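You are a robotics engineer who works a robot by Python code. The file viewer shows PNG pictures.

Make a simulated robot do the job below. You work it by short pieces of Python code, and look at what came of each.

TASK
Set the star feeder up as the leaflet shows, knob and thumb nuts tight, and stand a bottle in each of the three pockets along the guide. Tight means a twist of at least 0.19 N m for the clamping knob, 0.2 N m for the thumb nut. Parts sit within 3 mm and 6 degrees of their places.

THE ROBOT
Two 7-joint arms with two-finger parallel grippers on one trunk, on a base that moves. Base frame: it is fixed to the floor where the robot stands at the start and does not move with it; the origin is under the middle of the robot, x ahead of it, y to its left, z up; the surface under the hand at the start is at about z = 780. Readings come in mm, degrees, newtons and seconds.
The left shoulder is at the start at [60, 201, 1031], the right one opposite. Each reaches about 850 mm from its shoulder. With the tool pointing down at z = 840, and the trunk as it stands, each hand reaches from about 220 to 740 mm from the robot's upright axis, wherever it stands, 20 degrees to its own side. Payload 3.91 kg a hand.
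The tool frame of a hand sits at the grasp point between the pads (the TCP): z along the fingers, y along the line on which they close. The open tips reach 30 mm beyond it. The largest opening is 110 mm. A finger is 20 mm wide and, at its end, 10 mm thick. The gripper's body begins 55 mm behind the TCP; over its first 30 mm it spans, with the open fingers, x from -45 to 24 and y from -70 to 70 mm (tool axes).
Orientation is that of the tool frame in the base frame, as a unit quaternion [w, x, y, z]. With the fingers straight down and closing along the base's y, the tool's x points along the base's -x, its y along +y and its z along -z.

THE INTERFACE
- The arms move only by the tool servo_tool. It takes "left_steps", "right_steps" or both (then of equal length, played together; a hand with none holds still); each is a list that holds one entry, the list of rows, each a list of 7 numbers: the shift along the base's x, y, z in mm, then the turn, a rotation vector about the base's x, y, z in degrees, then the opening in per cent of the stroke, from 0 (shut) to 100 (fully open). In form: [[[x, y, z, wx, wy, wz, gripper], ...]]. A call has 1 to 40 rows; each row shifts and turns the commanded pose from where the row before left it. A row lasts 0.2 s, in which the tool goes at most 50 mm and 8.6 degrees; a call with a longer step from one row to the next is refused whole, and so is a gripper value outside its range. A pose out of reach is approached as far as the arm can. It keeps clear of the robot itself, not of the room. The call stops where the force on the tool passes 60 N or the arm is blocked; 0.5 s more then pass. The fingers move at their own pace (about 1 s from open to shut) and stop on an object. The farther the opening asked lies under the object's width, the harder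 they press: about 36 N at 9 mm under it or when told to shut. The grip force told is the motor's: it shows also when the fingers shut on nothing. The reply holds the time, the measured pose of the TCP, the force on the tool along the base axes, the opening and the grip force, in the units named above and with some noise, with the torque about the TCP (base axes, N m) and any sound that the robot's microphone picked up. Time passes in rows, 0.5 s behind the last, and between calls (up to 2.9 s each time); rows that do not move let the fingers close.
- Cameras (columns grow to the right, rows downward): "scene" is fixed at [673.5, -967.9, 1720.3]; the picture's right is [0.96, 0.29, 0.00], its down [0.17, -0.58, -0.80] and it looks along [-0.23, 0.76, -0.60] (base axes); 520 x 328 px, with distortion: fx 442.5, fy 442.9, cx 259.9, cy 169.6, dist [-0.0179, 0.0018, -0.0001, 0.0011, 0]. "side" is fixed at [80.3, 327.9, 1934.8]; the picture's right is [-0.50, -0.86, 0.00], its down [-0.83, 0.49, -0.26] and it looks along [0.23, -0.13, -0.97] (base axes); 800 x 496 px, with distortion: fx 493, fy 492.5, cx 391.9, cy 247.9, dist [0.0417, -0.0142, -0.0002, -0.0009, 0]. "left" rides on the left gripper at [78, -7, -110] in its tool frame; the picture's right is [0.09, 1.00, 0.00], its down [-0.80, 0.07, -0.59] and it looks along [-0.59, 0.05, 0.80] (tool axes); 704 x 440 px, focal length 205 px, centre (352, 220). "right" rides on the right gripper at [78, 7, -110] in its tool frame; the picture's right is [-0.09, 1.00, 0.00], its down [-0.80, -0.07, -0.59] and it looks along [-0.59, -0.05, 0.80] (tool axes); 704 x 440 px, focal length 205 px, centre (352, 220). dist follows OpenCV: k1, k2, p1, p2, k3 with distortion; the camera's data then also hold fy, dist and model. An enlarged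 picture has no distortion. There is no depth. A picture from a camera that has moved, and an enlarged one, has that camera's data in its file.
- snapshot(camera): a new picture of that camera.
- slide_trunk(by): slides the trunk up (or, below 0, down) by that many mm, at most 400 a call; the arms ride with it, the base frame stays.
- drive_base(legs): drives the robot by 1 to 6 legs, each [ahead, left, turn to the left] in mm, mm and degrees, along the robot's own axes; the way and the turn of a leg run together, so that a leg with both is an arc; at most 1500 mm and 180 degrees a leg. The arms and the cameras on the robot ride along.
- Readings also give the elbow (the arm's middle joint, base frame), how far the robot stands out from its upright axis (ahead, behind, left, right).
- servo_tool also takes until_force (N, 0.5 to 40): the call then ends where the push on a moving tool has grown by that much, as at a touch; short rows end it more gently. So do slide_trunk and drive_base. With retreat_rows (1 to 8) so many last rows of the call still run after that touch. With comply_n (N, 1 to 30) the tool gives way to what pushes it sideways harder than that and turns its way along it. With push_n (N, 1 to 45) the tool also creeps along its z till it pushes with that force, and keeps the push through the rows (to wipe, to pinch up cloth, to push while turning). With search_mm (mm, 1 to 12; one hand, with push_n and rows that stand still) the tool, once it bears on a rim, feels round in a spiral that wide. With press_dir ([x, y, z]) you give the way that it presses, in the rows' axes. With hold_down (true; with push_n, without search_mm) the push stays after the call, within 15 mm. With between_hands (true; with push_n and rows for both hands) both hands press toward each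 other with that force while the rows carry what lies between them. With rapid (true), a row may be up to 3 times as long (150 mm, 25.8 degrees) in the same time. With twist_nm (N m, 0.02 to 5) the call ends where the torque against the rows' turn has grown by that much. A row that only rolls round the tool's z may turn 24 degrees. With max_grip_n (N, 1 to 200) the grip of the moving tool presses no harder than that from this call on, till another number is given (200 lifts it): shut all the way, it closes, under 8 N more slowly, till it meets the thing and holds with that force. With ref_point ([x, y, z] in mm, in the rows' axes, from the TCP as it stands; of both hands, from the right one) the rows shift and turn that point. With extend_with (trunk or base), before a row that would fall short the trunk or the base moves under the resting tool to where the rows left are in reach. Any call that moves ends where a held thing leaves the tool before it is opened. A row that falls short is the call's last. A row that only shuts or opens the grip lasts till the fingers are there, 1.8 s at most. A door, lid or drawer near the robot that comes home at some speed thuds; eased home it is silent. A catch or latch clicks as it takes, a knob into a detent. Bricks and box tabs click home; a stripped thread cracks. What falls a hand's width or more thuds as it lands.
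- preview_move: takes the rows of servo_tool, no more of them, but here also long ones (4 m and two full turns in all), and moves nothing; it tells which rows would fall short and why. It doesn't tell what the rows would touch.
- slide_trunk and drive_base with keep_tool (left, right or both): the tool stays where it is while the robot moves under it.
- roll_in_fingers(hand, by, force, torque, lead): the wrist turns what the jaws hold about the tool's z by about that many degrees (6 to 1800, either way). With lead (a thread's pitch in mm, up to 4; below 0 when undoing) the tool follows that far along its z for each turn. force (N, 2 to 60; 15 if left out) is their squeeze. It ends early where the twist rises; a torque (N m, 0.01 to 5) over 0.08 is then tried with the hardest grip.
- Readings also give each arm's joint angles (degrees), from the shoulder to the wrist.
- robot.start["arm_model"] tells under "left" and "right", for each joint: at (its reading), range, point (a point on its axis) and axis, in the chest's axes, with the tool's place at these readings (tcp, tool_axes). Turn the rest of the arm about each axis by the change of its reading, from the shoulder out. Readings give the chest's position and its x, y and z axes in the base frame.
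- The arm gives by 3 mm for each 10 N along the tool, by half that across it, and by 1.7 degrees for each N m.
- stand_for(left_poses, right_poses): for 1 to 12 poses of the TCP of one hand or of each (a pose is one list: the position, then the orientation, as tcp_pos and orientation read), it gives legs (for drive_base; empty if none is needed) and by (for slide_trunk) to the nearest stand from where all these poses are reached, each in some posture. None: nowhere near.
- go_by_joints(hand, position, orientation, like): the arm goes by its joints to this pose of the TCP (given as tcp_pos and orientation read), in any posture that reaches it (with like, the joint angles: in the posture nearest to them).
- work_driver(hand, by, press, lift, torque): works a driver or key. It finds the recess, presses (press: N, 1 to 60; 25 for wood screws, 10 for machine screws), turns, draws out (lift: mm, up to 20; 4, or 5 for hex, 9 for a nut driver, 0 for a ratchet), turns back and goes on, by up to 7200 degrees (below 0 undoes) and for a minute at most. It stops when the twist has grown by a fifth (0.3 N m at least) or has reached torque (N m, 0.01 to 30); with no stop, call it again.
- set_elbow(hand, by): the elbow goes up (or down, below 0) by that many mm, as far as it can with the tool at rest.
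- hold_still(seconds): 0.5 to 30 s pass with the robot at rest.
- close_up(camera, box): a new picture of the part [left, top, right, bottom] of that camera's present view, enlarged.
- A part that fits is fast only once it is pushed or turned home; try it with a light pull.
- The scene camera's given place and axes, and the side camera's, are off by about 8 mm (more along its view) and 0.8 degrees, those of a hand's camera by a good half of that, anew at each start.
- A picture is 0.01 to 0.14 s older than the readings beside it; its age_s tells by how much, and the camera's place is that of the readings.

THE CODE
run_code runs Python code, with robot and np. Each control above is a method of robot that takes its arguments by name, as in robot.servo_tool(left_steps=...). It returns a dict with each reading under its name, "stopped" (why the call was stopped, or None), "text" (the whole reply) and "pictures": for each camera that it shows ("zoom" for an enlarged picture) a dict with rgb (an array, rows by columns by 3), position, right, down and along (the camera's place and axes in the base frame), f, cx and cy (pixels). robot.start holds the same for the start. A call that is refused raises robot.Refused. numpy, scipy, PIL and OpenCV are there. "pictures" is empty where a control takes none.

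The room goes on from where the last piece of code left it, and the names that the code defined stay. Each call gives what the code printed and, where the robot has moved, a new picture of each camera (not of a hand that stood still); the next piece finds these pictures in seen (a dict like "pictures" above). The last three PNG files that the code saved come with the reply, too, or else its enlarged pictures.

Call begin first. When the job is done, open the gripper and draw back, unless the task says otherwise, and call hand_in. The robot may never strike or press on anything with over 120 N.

Request:
begin()

```text
The code runs in /workdir/runs/start0.
time: 0.0
left_tcp_pos: [321.1, 392.6, 1158.7]
left_orientation: [-0.001, 0.001, 1.0, 0.0]
left_contact_force: [-0.4, -0.1, 0.3]
left_ft_torque: [-0.01, 0.02, 0.02]
left_finger_gap: 110.1
left_grip_force: 0.1
left_joint angles: [13.6, -7.1, -0.3, 89.1, -19.5, 92.8, -15.7]
left_elbow: [21.0, 309.2, 1352.0]
right_tcp_pos: [375.0, 49.0, 1111.7]
right_orientation: [-0.001, 0.0, 1.0, 0.0]
right_contact_force: [0.8, 1.1, 0.4]
right_ft_torque: [-0.03, -0.05, -0.01]
right_finger_gap: 110.0
right_grip_force: 0.1
right_joint angles: [-41.8, 29.5, 7.4, 81.6, -16.8, 84.8, 52.6]
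right_elbow: [183.9, -197.8, 1341.2]
trunk travel left (down, up): [-475.0, 115.0]
robot x, y, heading: [-2.6, 2.6, 0.2]
stands out: [426.0, 287.0, 463.0, 298.0]
chest position: [2.0, 1.3, 1030.9]
chest axes: [[1.0, 0.0, -0.0012], [0.0, 1.0, -0.0009], [0.0012, 0.0009, 1.0]]
at 0 s; pictures: scene, right, left, side
```

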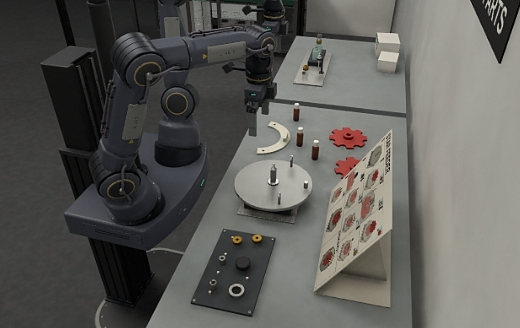

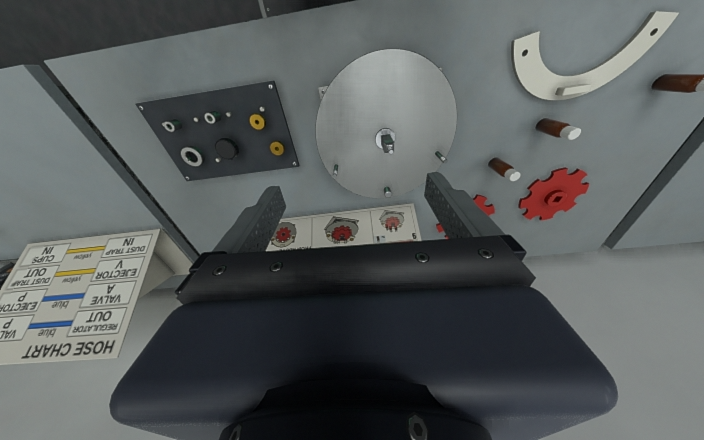

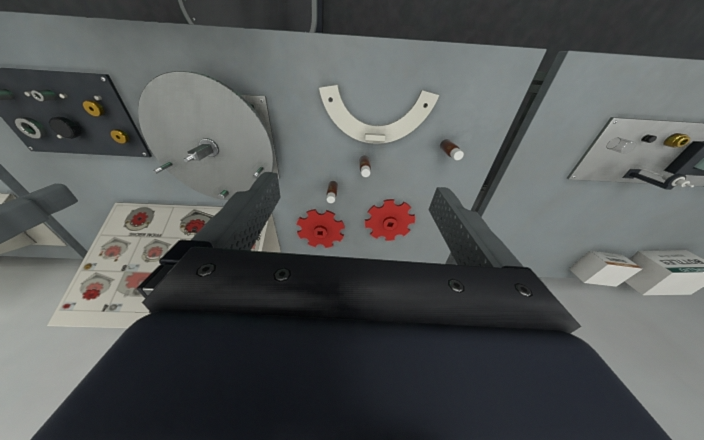

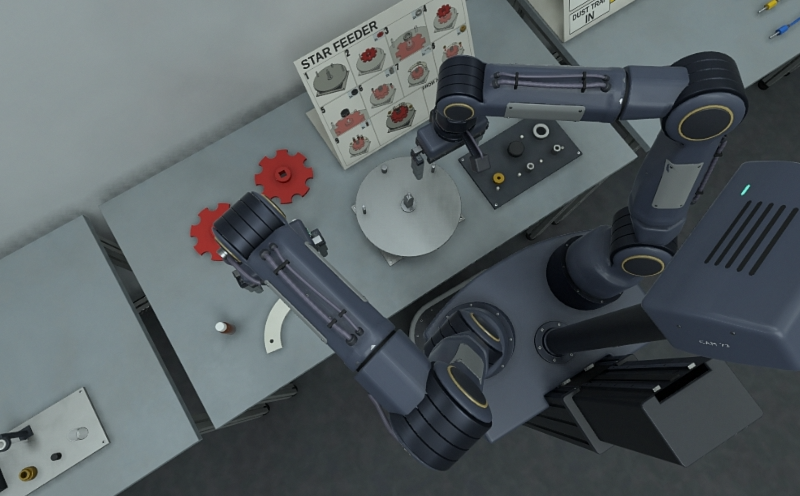

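```python
from PIL import Image
def save(p,name,s=1):
    im=Image.fromarray(p['rgb'])
    if s!=1: im=im.resize((int(im.width*s),int(im.height*s)),Image.LANCZOS)
    im.save(name)
r=robot.close_up(camera='side',box=[285,0,485,175])
print(r['text']); print({k:(v.shape if k=='rgb' else v) for k,v in r['pictures']['zoom'].items()})
save(r['pictures']['zoom'],'a.png')
r=robot.close_up(camera='scene',box=[305,120,405,310])
save(r['pictures']['zoom'],'b.png')
print(robot.start.keys()); print(robot.start['arm_model'])
```

```text
2.88 times; it has an f, cx and cy of its own
{'position': array([  80.3,  327.9, 1934.8]), 'right': array([-0.5047, -0.8633,  0.    ]), 'down': array([-0.8332,  0.4871, -0.2615]), 'along': array([ 0.2258, -0.132 , -0.9652]), 'f': 1422.3, 'cx': 419.5, 'cy': 709.0, 'age_s': 0.021, 'rgb': (499, 800, 3)}
dict_keys(['stopped', 'text', 'time', 'left_tcp_pos', 'left_orientation', 'left_contact_force', 'left_ft_torque', 'left_finger_gap', 'left_grip_force', 'left_joint angles', 'left_elbow', 'right_tcp_pos', 'right_orientation', 'right_contact_force', 'right_ft_torque', 'right_finger_gap', 'right_grip_force', 'right_joint angles', 'right_elbow', 'trunk travel left (down, up)', 'robot x, y, heading', 'stands out', 'chest position', 'chest axes', 'pictures', 'arm_model'])
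{'left': {'at': [13.63, -7.13, -0.26, 89.15, -19.5, 92.8, -15.74], 'range': [[-129.0, 129.0], [-84.0, 118.0], [-147.0, 147.0], [2.0, 152.0], [-164.0, 164.0], [-115.0, 115.0], [-172.0, 172.0]], 'point': [[59.0, 145.4, -150.8], [58.8, 200.5, 0.5], [46.5, 232.1, 96.0], [17.7, 305.9, 319.0], [113.7, 332.9, 324.0], [317.6, 390.4, 334.6], [317.7, 390.5, 264.6]], 'axis': [[-0.0011, 0.342, 0.9397], [-0.2352, 0.9132, -0.3327], [0.1217, -0.3119, -0.9423], [-0.2396, 0.912, -0.3329], [-0.9613, -0.2709, -0.0502], [-0.2713, 0.9625, 0.0006], [-0.0011, -0.001, 1.0]], 'slides': [False, False, False, False, False, False, False], 'tcp': [317.8, 390.6, 129.6], 'tool_axes': [[-1.0, 0.0, -0.0011], [0.0, 1.0, 0.001], [0.0011, 0.001, -1.0]]}, 'right': {'at': [-41.82, 29.46, 7.41, 81.61, -16.78, 84.84, 52.59], 'range': [[-129.0, 129.0], [-84.0, 118.0], [-147.0, 147.0], [2.0, 152.0], [-164.0, 164.0], [-115.0, 115.0], [-172.0, 172.0]], 'point': [[59.0, -147.0, -151.0], [58.8, -202.3, 0.1], [95.9, -201.5, 94.5], [182.3, -199.4, 314.7], [242.7, -120.4, 305.9], [371.1, 47.5, 287.2], [371.2, 47.6, 217.2]], 'axis': [[0.0011, 0.3438, -0.9391], [-0.6671, 0.6998, 0.2554], [0.3655, 0.0087, 0.9308], [-0.7453, 0.6018, 0.287], [0.605, 0.7913, -0.0882], [-0.7945, 0.6073, -0.0007], [0.0016, 0.001, -1.0]], 'slides': [False, False, False, False, False, False, False], 'tcp': [371.4, 47.7, 82.2], 'tool_axes': [[-1.0, -0.0002, -0.0016], [-0.0002, 1.0, 0.001], [0.0016, 0.001, -1.0]]}}
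at 0 s; pictures: a.png, b.png
```

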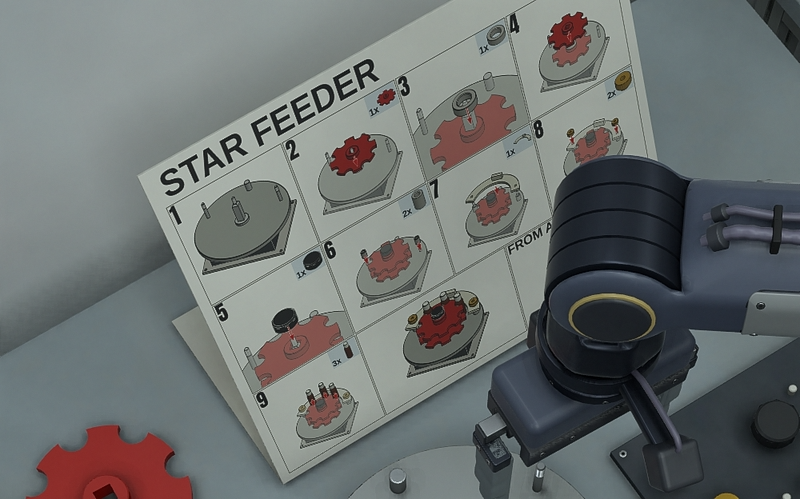

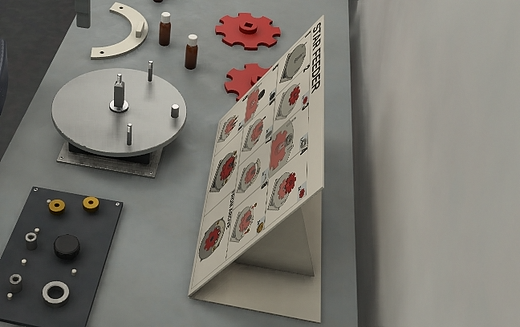

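```python
from scipy.spatial.transform import Rotation as Rot
import cv2
last=dict(robot.start)
def upd(r):
    global last
    for k,v in r.items():
        if k not in('pictures',): last[k]=v
    return r
def q2R(q): return Rot.from_quat([q[1],q[2],q[3],q[0]])
def R2q(R):
    q=R.as_quat(); return [q[3],q[0],q[1],q[2]]
def pos(h): return np.array(last[h+'_tcp_pos'],float)
def ori(h): return q2R(last[h+'_orientation'])
DOWN=Rot.from_matrix(np.diag([-1.,1,-1]))
def down(yaw=0): return Rot.from_euler('z',yaw,degrees=True)*DOWN
grip={'left':100,'right':100}
def brief(r,h):
    print(h,'t',r.get('time'),'pos',r[h+'_tcp_pos'],'q',r[h+'_orientation'],'F',r[h+'_contact_force'],'T',r[h+'_ft_torque'],'gap',r[h+'_finger_gap'],'gf',r[h+'_grip_force'],'stop',r['stopped'])
def mkrows(h,p=None,R=None,g=None,step=40,astep=7,n=None):
    p0=pos(h);R0=ori(h)
    d=np.zeros(3) if p is None else np.array(p,float)-p0
    w=np.zeros(3) if R is None else (R*R0.inv()).as_rotvec(degrees=True)
    if g is None: g=grip[h]
    if n is None: n=max(1,int(np.ceil(np.linalg.norm(d)/step)),int(np.ceil(np.linalg.norm(w)/astep)))
    return [list(map(float,list(d/n)+list(w/n)+[g])) for i in range(n)]
def servo(h,rows,quiet=False,**kw):
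    r=upd(robot.servo_tool(**{h+'_steps':[rows]},**kw)); grip[h]=rows[-1][6]
    if not quiet: brief(r,h)
    return r
def goto(h,p=None,R=None,g=None,step=40,astep=7,n=None,quiet=False,**kw):
    rows=mkrows(h,p,R,g,step,astep,n)
    for i in range(0,len(rows),40):
        r=servo(h,rows[i:i+40],quiet=quiet,**kw)
        if r['stopped']: break
    return r
def ray(pic,u,v):
    if 'dist' in pic and pic['dist'] is not None:
        K=np.array([[pic['f'],0,pic['cx']],[0,pic.get('fy',pic['f']),pic['cy']],[0,0,1]],float)
        x,y=cv2.undistortPoints(np.array([[[u,v]]],float),K,np.array(pic['dist'],float))[0,0]
    else:
        x=(u-pic['cx'])/pic['f'];y=(v-pic['cy'])/pic['f']
    d=x*np.array(pic['right'])+y*np.array(pic['down'])+np.array(pic['along'])
    return np.array(pic['position'],float),d/np.linalg.norm(d)
def onz(pic,u,v,z):
    o,d=ray(pic,u,v); return o+d*(z-o[2])/d[2]
def proj(pic,P):
    P=np.array(P,float)-np.array(pic['position'])
    z=P@np.array(pic['along']);x=P@np.array(pic['right'])/z;y=P@np.array(pic['down'])/z
    if 'dist' in pic and pic['dist'] is not None:
        k=pic['dist'];r2=x*x+y*y;s=1+k[0]*r2+k[1]*r2*r2
        x,y=x*s+2*k[2]*x*y+k[3]*(r2+2*x*x),y*s+k[2]*(r2+2*y*y)+2*k[3]*x*y
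    return np.array([pic['cx']+pic['f']*x,pic['cy']+pic.get('fy',pic['f'])*y]).T
def tri(obs):
    A=np.zeros((3,3));b=np.zeros(3)
    for pic,u,v in obs:
        o,d=ray(pic,u,v);M=np.eye(3)-np.outer(d,d);A+=M;b+=M@o
    P=np.linalg.solve(A,b)
    return P,[float(np.linalg.norm(np.cross(P-ray(*o)[0],ray(*o)[1]))) for o in obs]
def zoom(cam,box,name=None):
    p=robot.close_up(camera=cam,box=[int(b) for b in box])['pictures']['zoom']
    if name: save(p,name)
    return p
sp=robot.start['pictures']
print({k:(v.shape if k=='rgb' else v) for k,v in sp['side'].items()})
for n,(u,v) in dict(shaft=(408,203),tray=(518,162),w1=(283,175),lea=(345,168)).items(): print(n,onz(sp['side'],u,v,790))
goto('right',[280,-330,1150])
goto('left',[250,520,1160])
print(last['text'])
```

```text
{'position': array([  80.3,  327.9, 1934.8]), 'right': array([-0.5047, -0.8633,  0.    ]), 'down': array([-0.8332,  0.4871, -0.2615]), 'along': array([ 0.2258, -0.132 , -0.9652]), 'f': 493.0, 'cx': 391.9, 'cy': 247.9, 'fy': 492.5, 'dist': array([ 0.0417, -0.0142, -0.0002, -0.0009,  0.    ]), 'model': 'radial', 'age_s': 0.021, 'rgb': (496, 800, 3)}
shaft [427.19415544  79.10954016 790.        ]
tray [ 381.4090672  -215.76052681  790.        ]
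w1 [648.35629628 310.79722119 790.        ]
lea [587.2396086  167.96683422 790.        ]
right t 2.5 pos [278.1, -331.5, 1149.8] q [0.0, -0.001, 1.0, 0.002] F [-0.3, -1.0, 1.1] T [0.04, -0.03, 0.0] gap 110.0 gf 0.2 stop None
left t 3.8 pos [250.4, 520.6, 1159.1] q [0.0, 0.001, 1.0, -0.002] F [0.7, -0.6, 0.1] T [0.01, 0.02, 0.03] gap 110.1 gf 0.1 stop None
time: 3.8
left_tcp_pos: [250.4, 520.6, 1159.1]
left_orientation: [0.0, 0.001, 1.0, -0.002]
left_contact_force: [0.7, -0.6, 0.1]
left_ft_torque: [0.01, 0.02, 0.03]
left_finger_gap: 110.1
left_grip_force: 0.1
left_joint angles: [23.5, -6.2, -17.9, 79.7, -16.6, 92.6, -44.3]
left_elbow: [25.3, 302.6, 1354.5]
right_tcp_pos: [278.3, -331.0, 1149.7]
right_orientation: [0.0, 0.0, 1.0, 0.0]
right_contact_force: [0.8, 0.2, -0.4]
right_ft_torque: [0.02, -0.01, 0.0]
right_finger_gap: 110.0
right_grip_force: 0.1
right_joint angles: [-17.3, -16.7, -14.1, 101.5, -24.2, 95.6, 1.6]
right_elbow: [-33.1, -338.5, 1326.8]
left joints allow a turn about the tool's z of: [130.0, -220.0]
trunk travel left (down, up): [-475.0, 115.0]
robot x, y, heading: [-2.6, 2.6, 0.2]
stands out: [323.0, 287.0, 591.0, 402.0]
chest position: [1.1, -0.0, 1030.4]
chest axes: [[1.0, -0.0001, -0.0005], [0.0001, 1.0, -0.0003], [0.0005, 0.0003, 1.0]]
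at 4 s; pictures: scene, right, left, side
```

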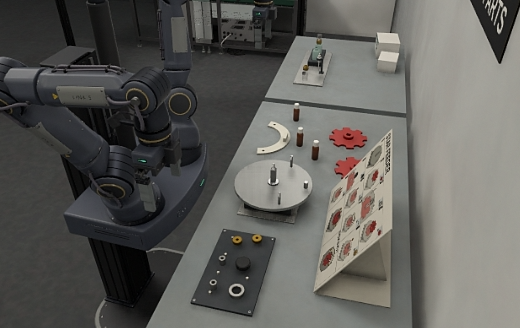

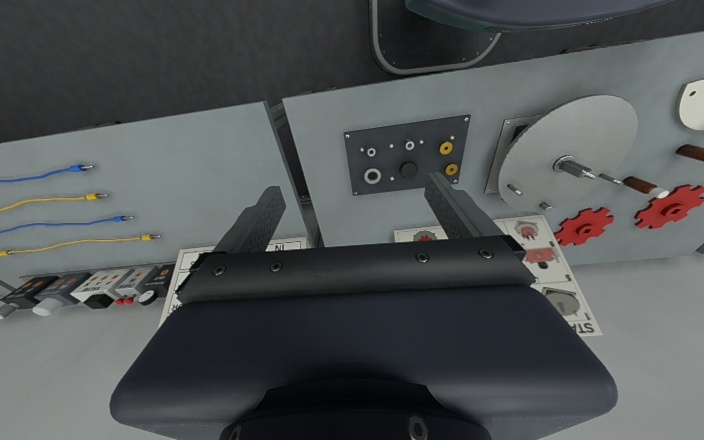

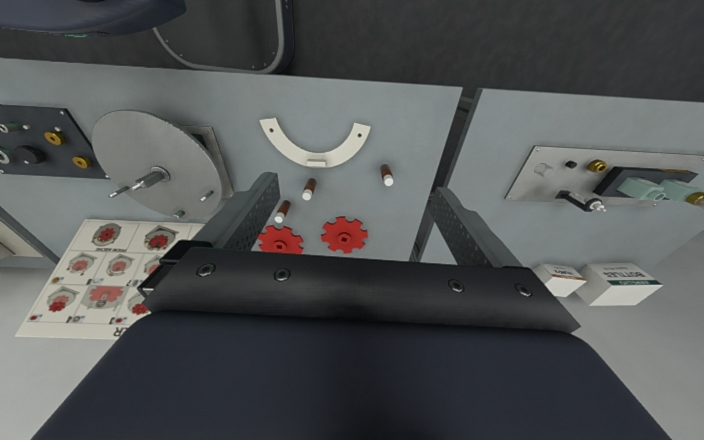

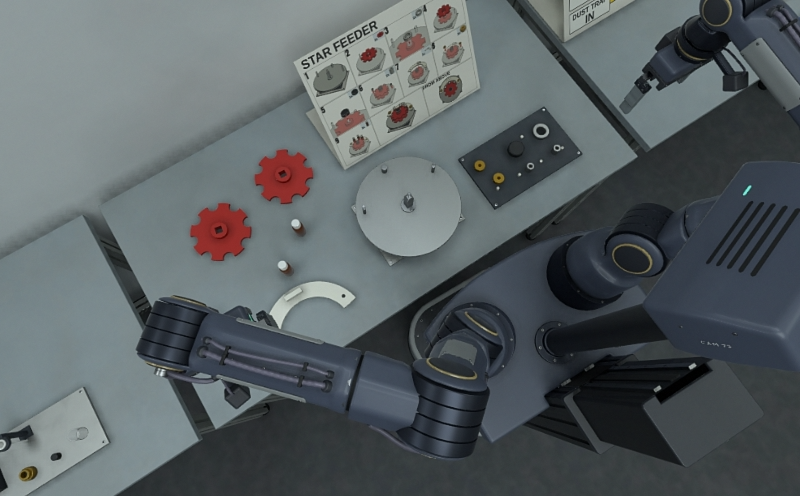

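```python
z1=zoom('side',[300,30,400,110],'a.png')
z2=zoom('side',[380,0,480,70],'b.png')
z3=zoom('side',[370,60,490,140],'c.png')
```

```text
at 4 s; pictures: a.png, b.png, c.png
```

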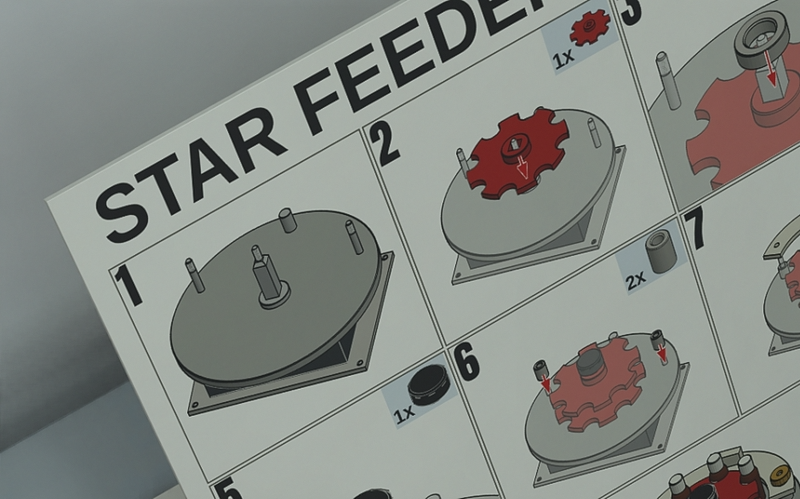

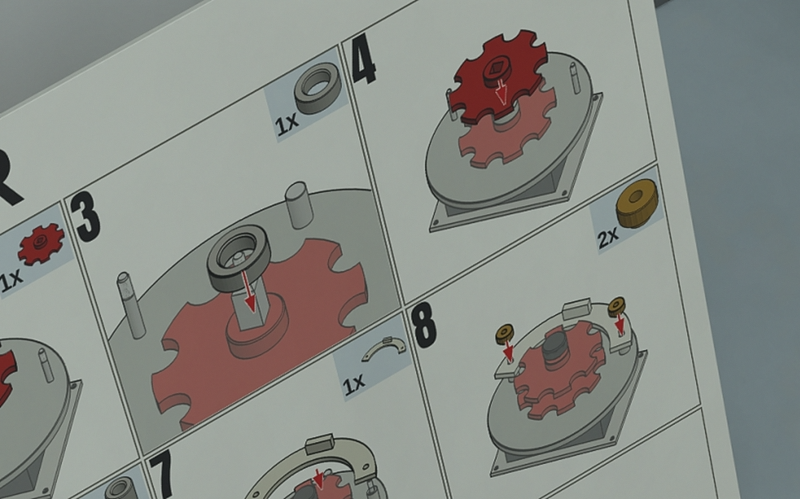

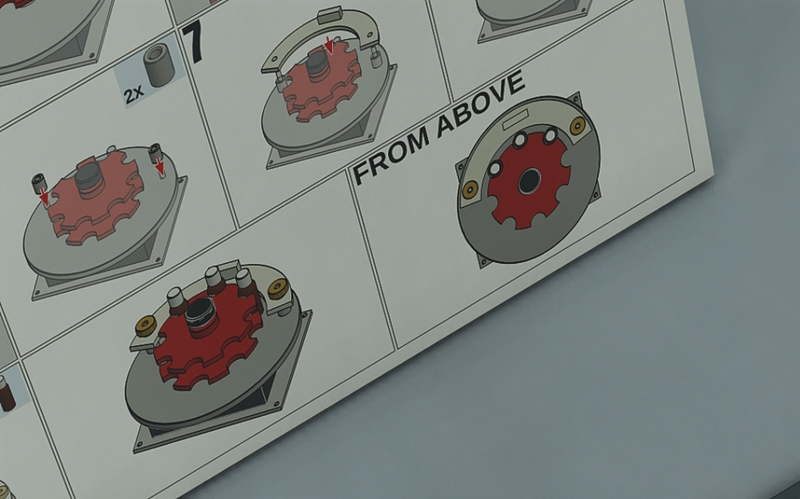

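```python
z1=zoom('side',[320,90,420,170],'a.png')
z2=zoom('side',[455,100,590,215],'b.png')
z3=zoom('side',[345,150,475,270],'c.png')
```

```text
at 4 s; pictures: a.png, b.png, c.png
```

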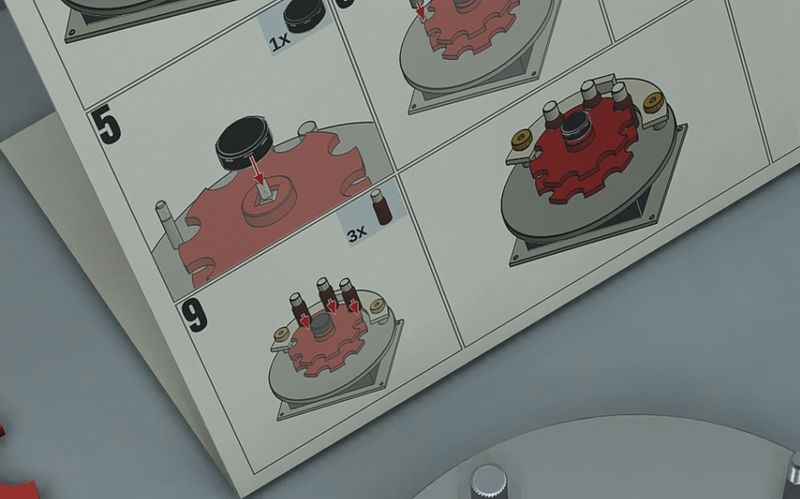

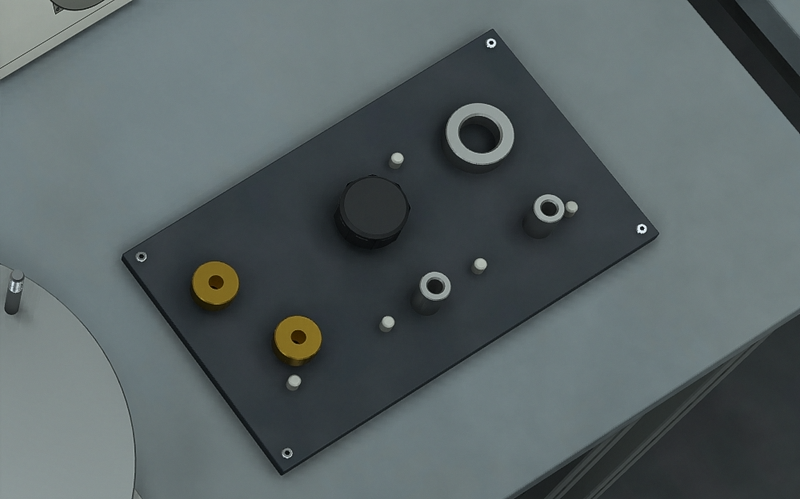

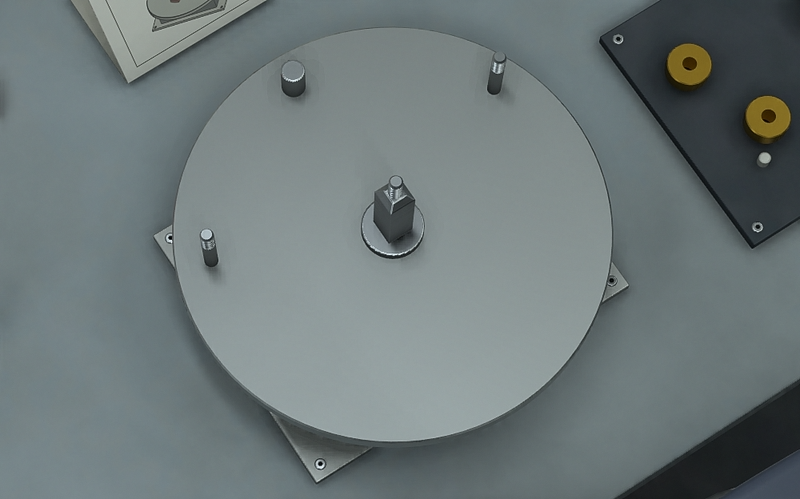

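```python
z4=zoom('side',[180,140,330,270],'a.png')
z5=zoom('side',[250,210,370,340],'b.png')
z6=zoom('scene',[225,140,325,230],'c.png')
```

```text
at 4 s; pictures: a.png, b.png, c.png
```

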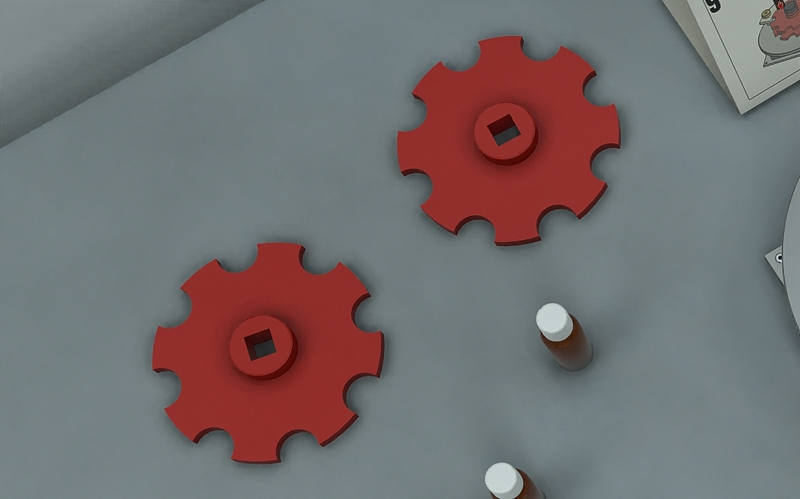

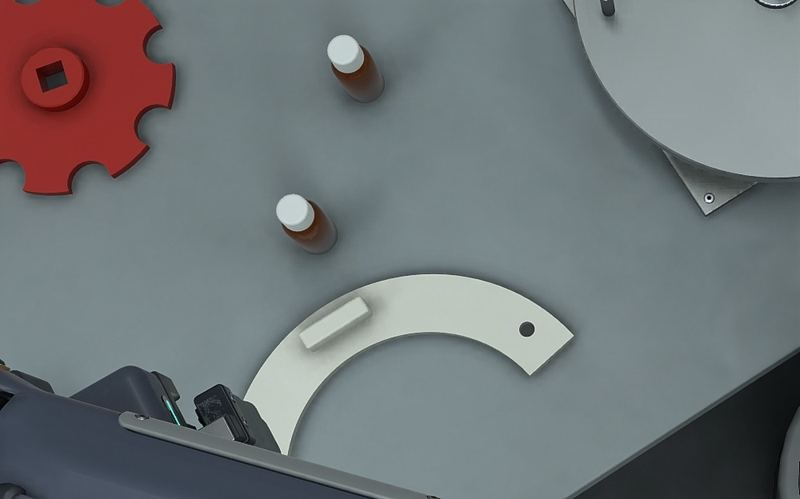

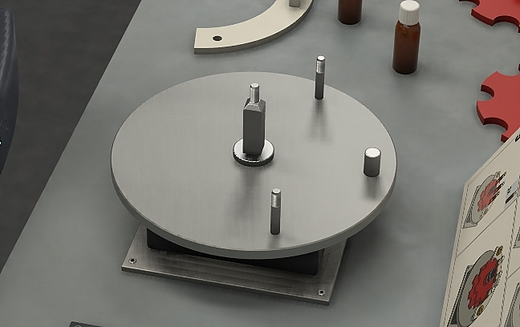

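```python
goto('right',[430,-215,930])
p=robot.snapshot(camera='right')['pictures']['right']
print({k:(v.shape if k=='rgb' else v) for k,v in p.items()})
z=zoom('right',[220,10,490,180],'a.png')
print({k:(v.shape if k=='rgb' else v) for k,v in z.items()})
```

```text
right t 6.7 pos [430.3, -213.8, 929.9] q [0.0, 0.0, 1.0, -0.001] F [-0.5, 0.0, -0.1] T [-0.01, 0.01, 0.0] gap 110.0 gf 0.1 stop None
{'position': array([ 352. , -208.1, 1041.3]), 'right': array([ 0.0877,  0.9961, -0.0017]), 'down': array([ 0.8032, -0.0697,  0.5916]), 'along': array([ 0.5892, -0.0532, -0.8062]), 'f': 204.9, 'cx': 352.0, 'cy': 220.0, 'age_s': 0.035, 'rgb': (440, 704, 3)}
{'position': array([ 352. , -208.1, 1041.3]), 'right': array([ 0.0877,  0.9961, -0.0017]), 'down': array([ 0.8032, -0.0697,  0.5916]), 'along': array([ 0.5892, -0.0532, -0.8062]), 'f': 530.4, 'cx': 344.2, 'cy': 543.5, 'age_s': 0.035, 'rgb': (440, 704, 3)}
at 7 s; pictures: scene, right, side, a.png
```

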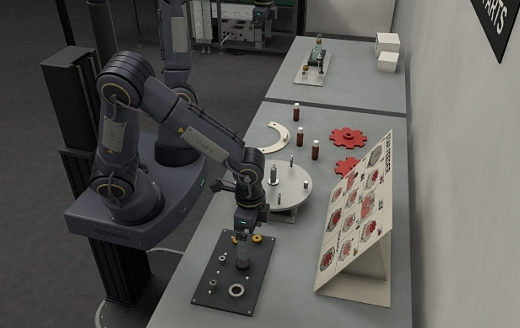

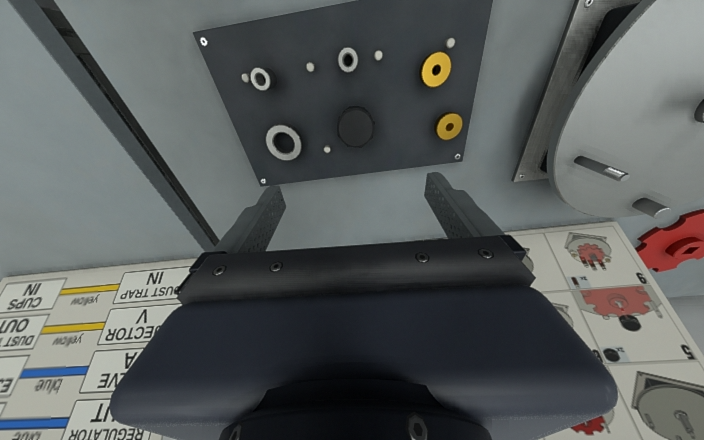

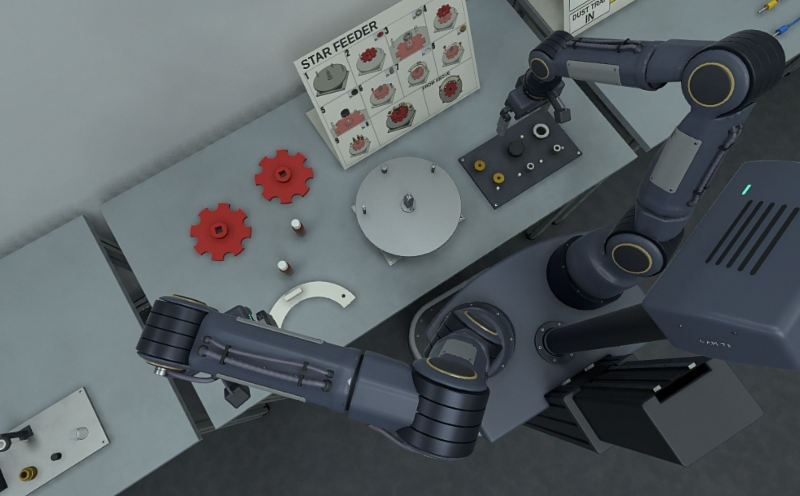

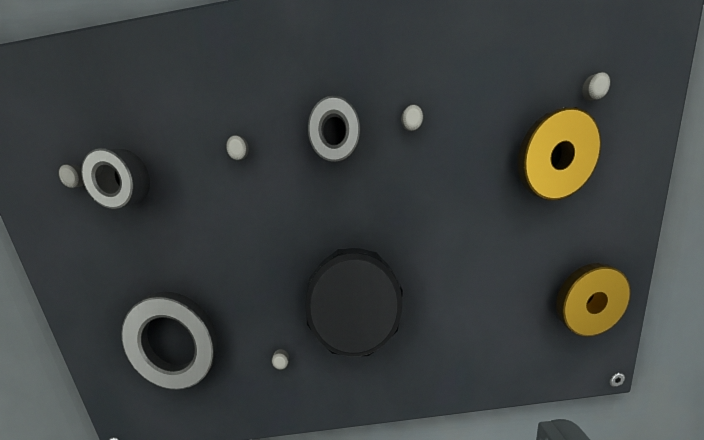

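```python
import time
feat0={'ring':(onz(z,168,342,800)),'slA':onz(z,108,178,810),'slB':onz(z,334,128,810),'nutA':onz(z,563,154,815),'nutB':onz(z,597,301,800),'knob':onz(z,354,303,805)}
print(feat0)
def zoomat(cam,P,half=35,name=None,pic=None):
    if pic is None: pic=robot.snapshot(camera=cam)['pictures'][cam]
    pic=corr(pic,cam) if 'corr' in globals() and not pic.get('corrected') else pic
    u,v=proj(pic,P); H,W=pic['rgb'].shape[:2]
    hw=half*W/H
    u=np.clip(u,hw,W-hw);v=np.clip(v,half,H-half)
    return zoom(cam,[u-hw,v-half,u+hw,v+half],name)
views=[]
def grab(cam,feats):
    s=robot.hold_still(seconds=0.5);upd(s)
    pic=robot.snapshot(camera=cam)['pictures'][cam]
    d={'full':pic,'tcp':pos(cam),'R':ori(cam),'z':{}}
    for k,P in feats.items():
        u,v=proj(pic,P)
        if 20<u<684 and 20<v<420: d['z'][k]=zoomat(cam,P,37,pic=pic)
    return d
t=time.time()
views.append(grab('right',feat0)); print(time.time()-t)
for yaw,p in [(50,[415,-190,930]),(100,[385,-190,940]),(-50,[415,-240,930]),(-100,[385,-245,940])]:
    goto('right',p,down(yaw))
    views.append(grab('right',feat0))
def sheet(ims,cols,w=352,h=220,name='s.png'):
    rows=(len(ims)+cols-1)//cols
    S=Image.new('RGB',(cols*w,rows*h))
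    for i,im in enumerate(ims):
        S.paste(Image.fromarray(im).resize((w,h),Image.LANCZOS),((i%cols)*w,(i//cols)*h))
    S.save(name)
sheet([v['full']['rgb'] for v in views],2,528,330,'a.png')
sheet([v['z']['nutA']['rgb'] for v in views if 'nutA' in v['z']]+[v['z']['nutB']['rgb'] for v in views if 'nutB' in v['z']],3,name='b.png')
```

```text
{'ring': array([ 411.70026803, -291.85069484,  800.        ]), 'slA': array([ 351.36277145, -293.66272288,  810.        ]), 'slB': array([ 344.40480419, -211.33460611,  810.        ]), 'nutA': array([ 358.48027531, -133.55755541,  815.        ]), 'nutB': array([ 411.07139539, -106.55617699,  800.        ]), 'knob': array([ 401.83923091, -208.8018244 ,  805.        ])}
5.770323038101196
right t 9.1 pos [415.3, -190.3, 931.2] q [-0.002, -0.423, 0.906, 0.0] F [0.2, -0.3, 0.6] T [0.0, 0.03, -0.02] gap 110.0 gf 0.0 stop None
right t 11.7 pos [384.0, -190.2, 939.4] q [0.001, 0.767, -0.641, -0.001] F [0.7, 1.1, -0.6] T [0.03, -0.01, 0.01] gap 110.0 gf 0.0 stop None
right t 16.9 pos [415.7, -241.5, 931.2] q [0.0, 0.422, 0.907, -0.002] F [0.1, -0.1, -0.3] T [0.01, -0.02, 0.02] gap 110.0 gf 0.0 stop None
right t 19.3 pos [383.9, -244.8, 939.2] q [0.004, 0.768, 0.641, -0.001] F [-0.1, -0.4, 0.5] T [-0.01, 0.0, -0.02] gap 110.0 gf 0.1 stop None
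at 20 s; pictures: scene, right, side, a.png, b.png
```

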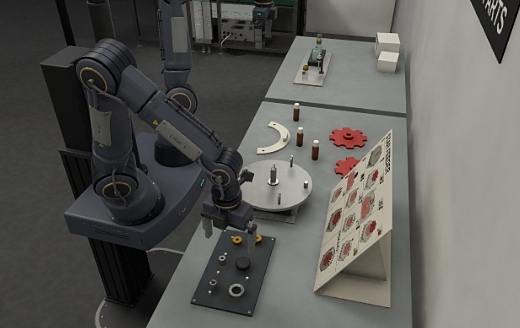

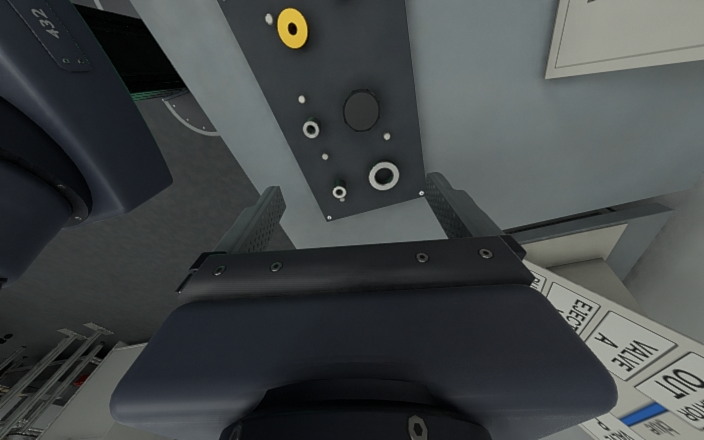

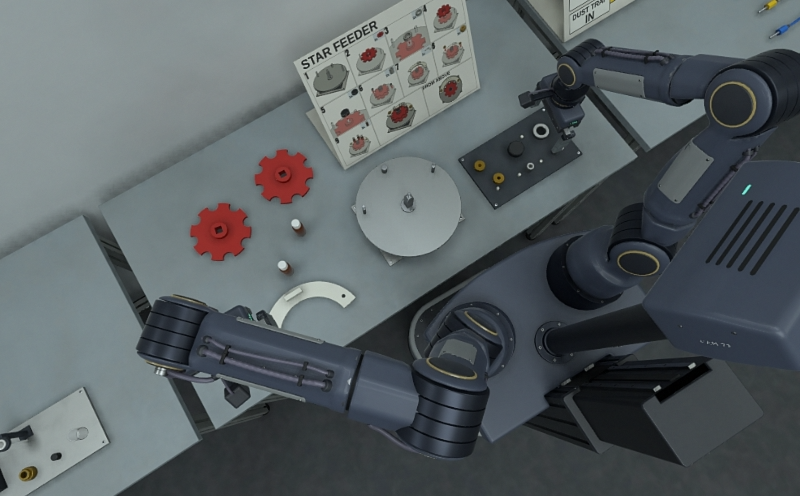

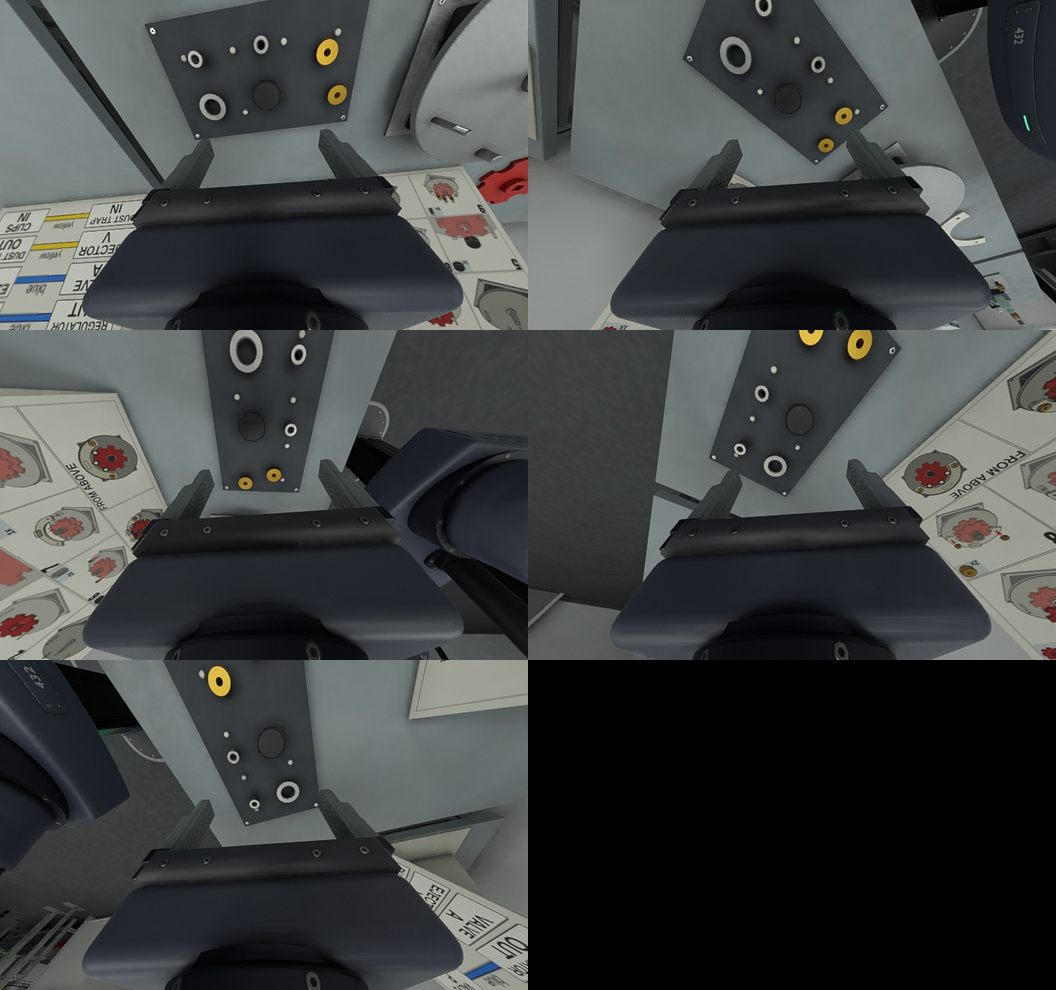

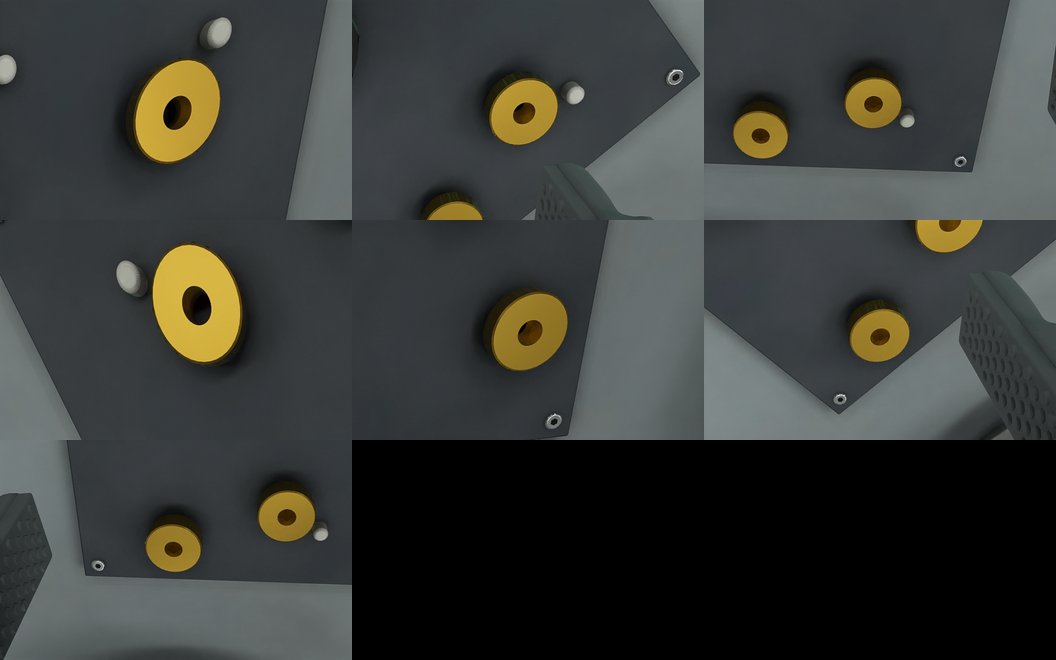

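```python
def tilt(rx=0,ry=0,yaw=0): return Rot.from_rotvec([rx,ry,0],degrees=True)*down(yaw)
for R,p in [(tilt(0,0),[420,-215,880]),(tilt(0,-25),[440,-215,890]),(tilt(0,28),[350,-215,920]),(tilt(28,0),[410,-250,900]),(tilt(-28,0),[410,-170,910]),(tilt(0,0),[430,-215,1000])]:
    goto('right',p,R)
    views.append(grab('right',feat0))
sheet([v['full']['rgb'] for v in views[5:]],2,528,330,'a.png')
sheet([v['z'][k]['rgb'] for v in (views[6],views[8],views[9]) for k in ('slB','knob','nutB') if k in v['z']],3,name='b.png')
```

```text
right t 23.3 pos [419.9, -213.6, 879.4] q [-0.005, 0.002, 1.0, -0.002] F [1.0, 0.1, -1.1] T [0.0, 0.02, -0.01] gap 110.0 gf 0.0 stop None
right t 24.9 pos [440.9, -214.5, 889.9] q [0.218, -0.003, 0.976, 0.001] F [1.5, 0.7, -0.3] T [0.02, -0.01, -0.01] gap 110.0 gf 0.0 stop None
right t 27.5 pos [350.2, -214.9, 920.4] q [-0.242, -0.001, 0.97, 0.002] F [-0.8, -0.1, 0.2] T [0.0, -0.01, 0.01] gap 110.0 gf 0.0 stop None
right t 29.7 pos [409.6, -248.8, 897.8] q [-0.001, 0.0, 0.971, 0.239] F [0.0, 0.5, 0.6] T [0.0, 0.0, 0.0] gap 110.0 gf 0.0 stop None
right t 32.2 pos [410.8, -169.6, 910.4] q [0.001, 0.002, 0.97, -0.244] F [0.0, 0.1, -0.1] T [0.0, 0.02, 0.0] gap 110.0 gf 0.1 stop None
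right t 34.1 pos [431.4, -215.7, 1001.1] q [0.001, -0.002, 1.0, 0.002] F [1.0, 0.0, -0.5] T [-0.01, 0.0, -0.02] gap 110.0 gf 0.1 stop None
at 35 s; pictures: scene, right, side, a.png, b.png
```

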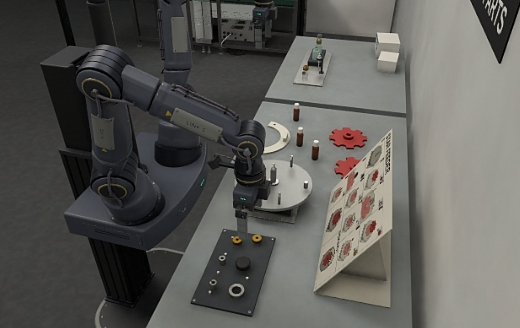

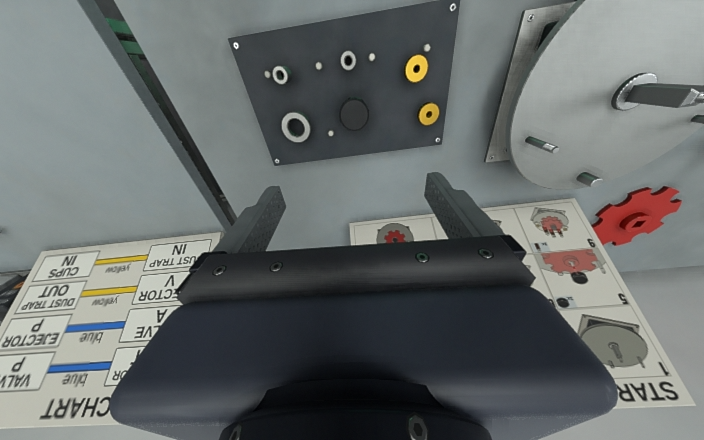

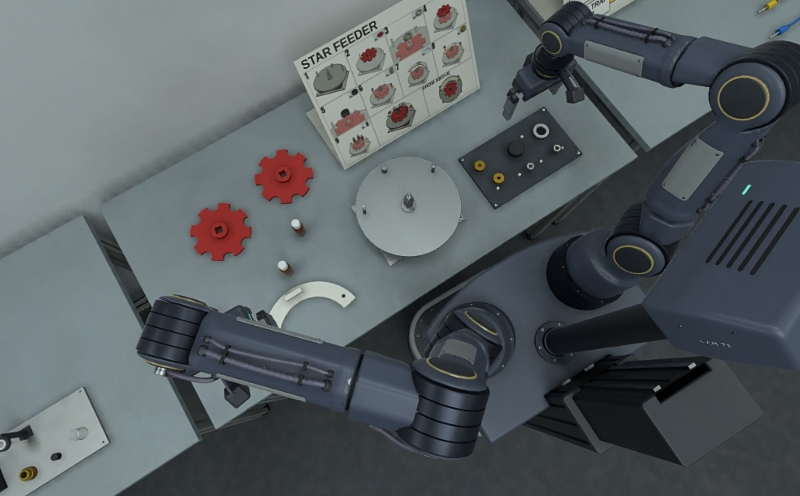

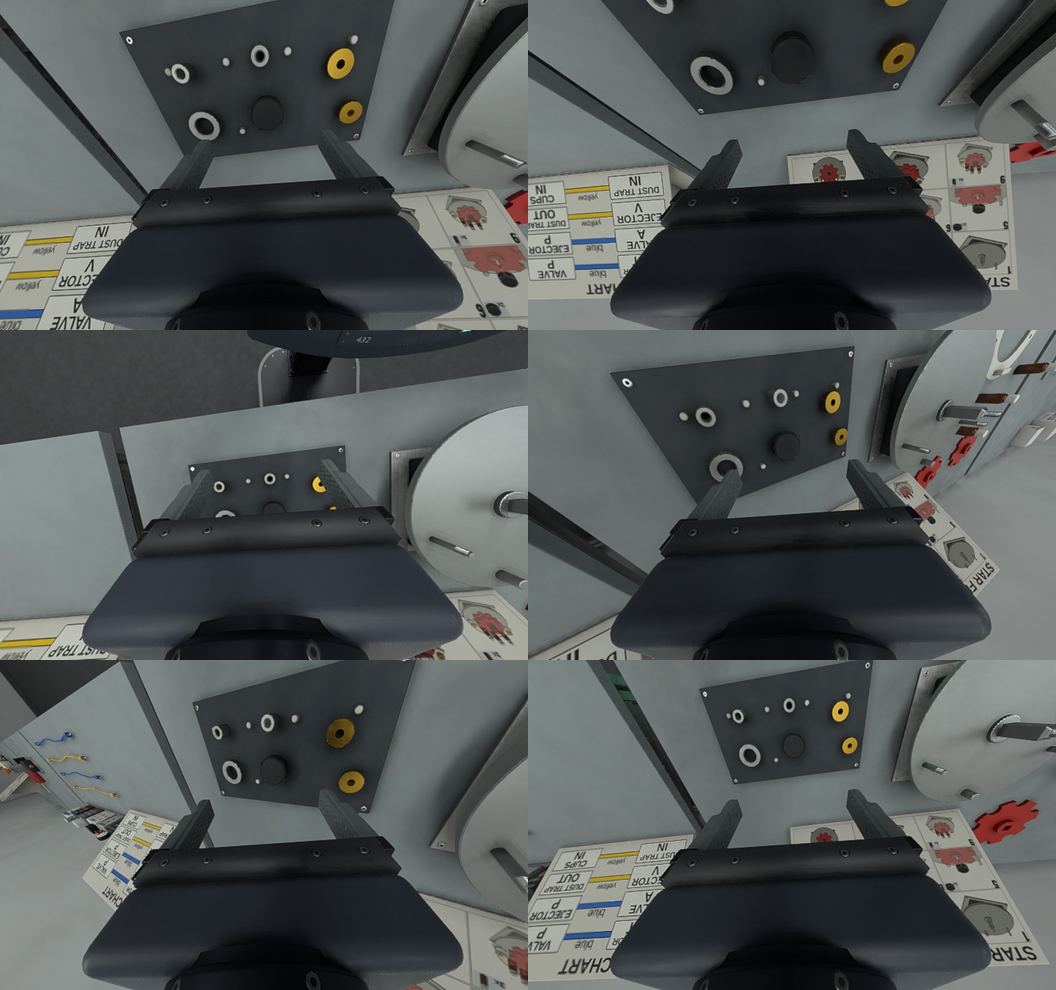

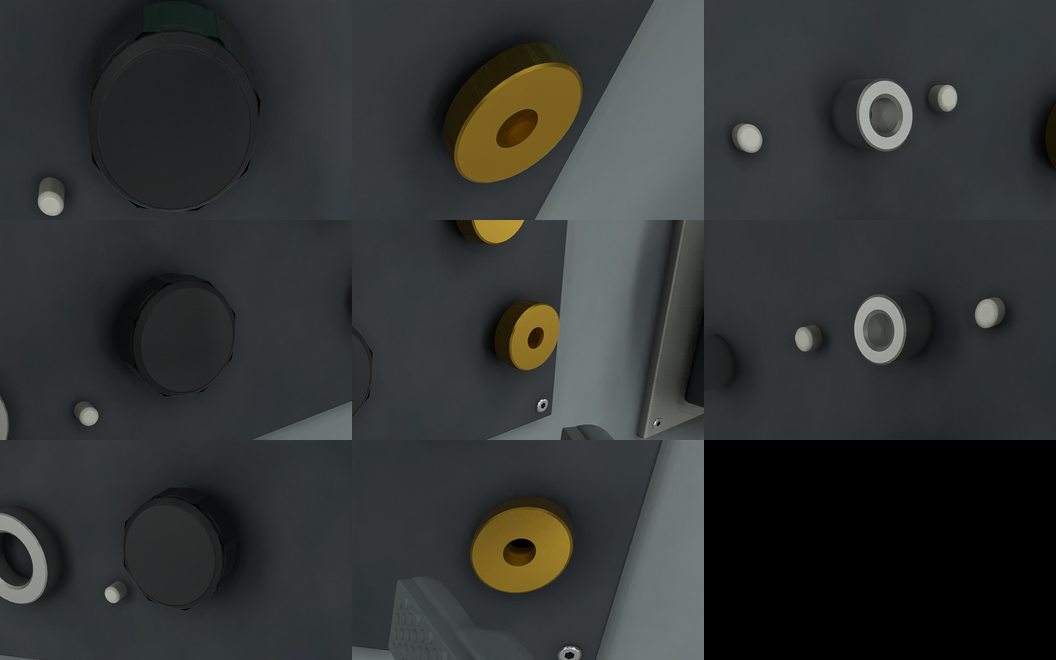

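```python
from scipy.optimize import least_squares
def rect(pic,C,half=30,res=0.1):
    # top view: image right = -y, image up = +x
    n=int(2*half/res)
    s=(np.arange(n)-(n-1)/2)*res
    Y,X=np.meshgrid(C[1]-s,C[0]-s)
    P=np.stack([X.ravel(),Y.ravel(),np.full(X.size,C[2])],1)
    uv=proj(pic,P).reshape(n,n,2).astype(np.float32)
    im=cv2.remap(pic['rgb'],uv[...,0]+PO,uv[...,1]+PO,cv2.INTER_LINEAR)
    def toW(c,r): return np.array([C[0]-(r-(n-1)/2)*res,C[1]-(c-(n-1)/2)*res,C[2]])
    return im,toW
PO=-0.5
def circfit(pts,robust=0.3):
    pts=np.asarray(pts,float)
    A=np.c_[2*pts,np.ones(len(pts))];b=(pts**2).sum(1)
    s=np.linalg.lstsq(A,b,rcond=None)[0];c=s[:2];r=np.sqrt(s[2]+c@c)
    o=least_squares(lambda x:np.linalg.norm(pts-x[:2],axis=1)-x[2],[*c,r],loss='cauchy',f_scale=robust)
    return o.x[:2],o.x[2],np.sqrt(np.mean(o.fun**2))
def findtop(pic,C,rexp,half=35):
    im,toW=rect(pic,C,half,0.1)
    g=cv2.GaussianBlur(im[...,0].astype(np.float32),(0,0),1.5)
    n=g.shape[0]
    yy,xx=np.mgrid[:n,:n]; m=np.hypot(yy-n/2,xx-n/2)<(rexp+4)*10
    hi=np.percentile(g[m],88); th=hi*0.75
    cs,_=cv2.findContours((g>th).astype(np.uint8),cv2.RETR_EXTERNAL,cv2.CHAIN_APPROX_NONE)
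    best=None
    for c in cs:
        if len(c)<100: continue
        cc,r,e=circfit(c[:,0,:],2)
        if abs(r/10-rexp)<rexp*0.2 and np.hypot(*(cc-n/2))<180 and (best is None or e<best[2]): best=(cc,r,e)
    if best is None: return None,im
    im=im.copy();cv2.circle(im,tuple(np.round(best[0]).astype(int).tolist()),int(best[1]),(255,0,0),2)
    return (toW(*best[0]),best[1]/10,best[2]/10),im
rexp={'ring':19,'slA':9,'slB':9,'nutA':15,'nutB':15}
feat0['nutA']=onz(z,563,154,800)
obs=[];ims=[]
for i,v in enumerate(views):
    for k in rexp:
        if k not in v['z']: continue
        res,im=findtop(v['z'][k],feat0[k],rexp[k]); ims.append(im)
        if res is not None:
            print(i,k,np.round(res[0],1),round(res[1],2),round(res[2],2))
            if res[2]<0.25: obs.append((i,k,res[0],res[1]))
sheet(ims,9,130,130,'a.png')
```

```text
0 ring [ 413.3 -292.6  800. ] 19.25 0.06
0 slA [ 351.7 -294.3  810. ] 8.32 0.04
0 slB [ 344.8 -211.4  810. ] 8.33 0.04
0 nutA [ 359.4 -128.6  800. ] 12.96 0.03
0 nutB [ 411.9 -106.4  800. ] 13.0 0.1
1 ring [ 414.3 -292.6  800. ] 19.27 0.04
1 slB [ 345.7 -211.3  810. ] 8.36 0.04
1 nutA [ 360.2 -127.7  800. ] 13.02 0.04
1 nutB [ 412.8 -105.3  800. ] 13.09 0.19
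2 ring [ 415.2 -294.3  800. ] 19.21 0.36
2 slA [ 353.7 -295.9  810. ] 8.31 0.03
2 slB [ 346.8 -213.   810. ] 8.32 0.03
2 nutA [ 360.8 -129.4  800. ] 12.99 0.06
2 nutB [ 413.3 -107.1  800. ] 13.03 0.1
3 ring [ 415.3 -291.7  800. ] 19.28 0.11
3 slA [ 353.6 -293.3  810. ] 8.33 0.05
3 slB [ 346.7 -210.3  810. ] 8.33 0.04
4 ring [ 417.9 -292.6  800. ] 19.27 0.05
4 slA [ 356.3 -294.3  810. ] 8.34 0.04
4 slB [ 349.3 -211.3  810. ] 8.33 0.03
4 nutA [ 363.1 -129.2  800. ] 12.95 0.03
5 ring [ 413.9 -291.5  800. ] 19.19 0.41
5 slA [ 352.6 -293.   810. ] 8.29 0.1
5 slB [ 345.7 -210.5  810. ] 8.29 0.04
5 nutA [ 360.6 -127.8  800. ] 12.97 0.03
5 nutB [ 413.2 -105.5  800. ] 13.08 0.23
6 ring [ 414.6 -292.7  800. ] 19.35 0.2
6 nutB [ 414.5 -107.9  800. ] 13.3 0.24
7 ring [ 413.7 -291.9  800. ] 18.98 4.06
7 slA [ 352.6 -293.4  810. ] 8.39 0.26
7 slB [ 345.7 -210.   810. ] 8.45 0.07
7 nutA [ 360.8 -126.5  800. ] 13.04 4.57
8 ring [ 414.2 -291.7  800. ] 19.42 4.13
8 slA [ 352.4 -293.2  810. ] 8.37 0.03
8 slB [ 345.7 -210.2  810. ] 8.33 0.04
8 nutA [ 361.  -125.1  800. ] 13.05 0.05
8 nutB [ 414.  -102.8  800. ] 13.21 0.37
9 ring [ 412.3 -292.8  800. ] 19.46 0.21
9 slA [ 351.  -294.7  810. ] 8.36 0.39
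9 slB [ 344.2 -212.1  810. ] 8.29 0.03
9 nutA [ 359.1 -131.1  800. ] 13.07 0.11
9 nutB [ 411.6 -109.   800. ] 13.01 0.15
10 ring [ 414.1 -292.8  800. ] 19.32 0.06
10 slA [ 352.4 -294.3  810. ] 8.35 0.03
10 slB [ 345.5 -211.3  810. ] 8.35 0.03
10 nutA [ 360.3 -128.7  800. ] 12.94 0.03
10 nutB [ 412.7 -106.6  800. ] 12.96 0.03
at 35 s; pictures: a.png
```

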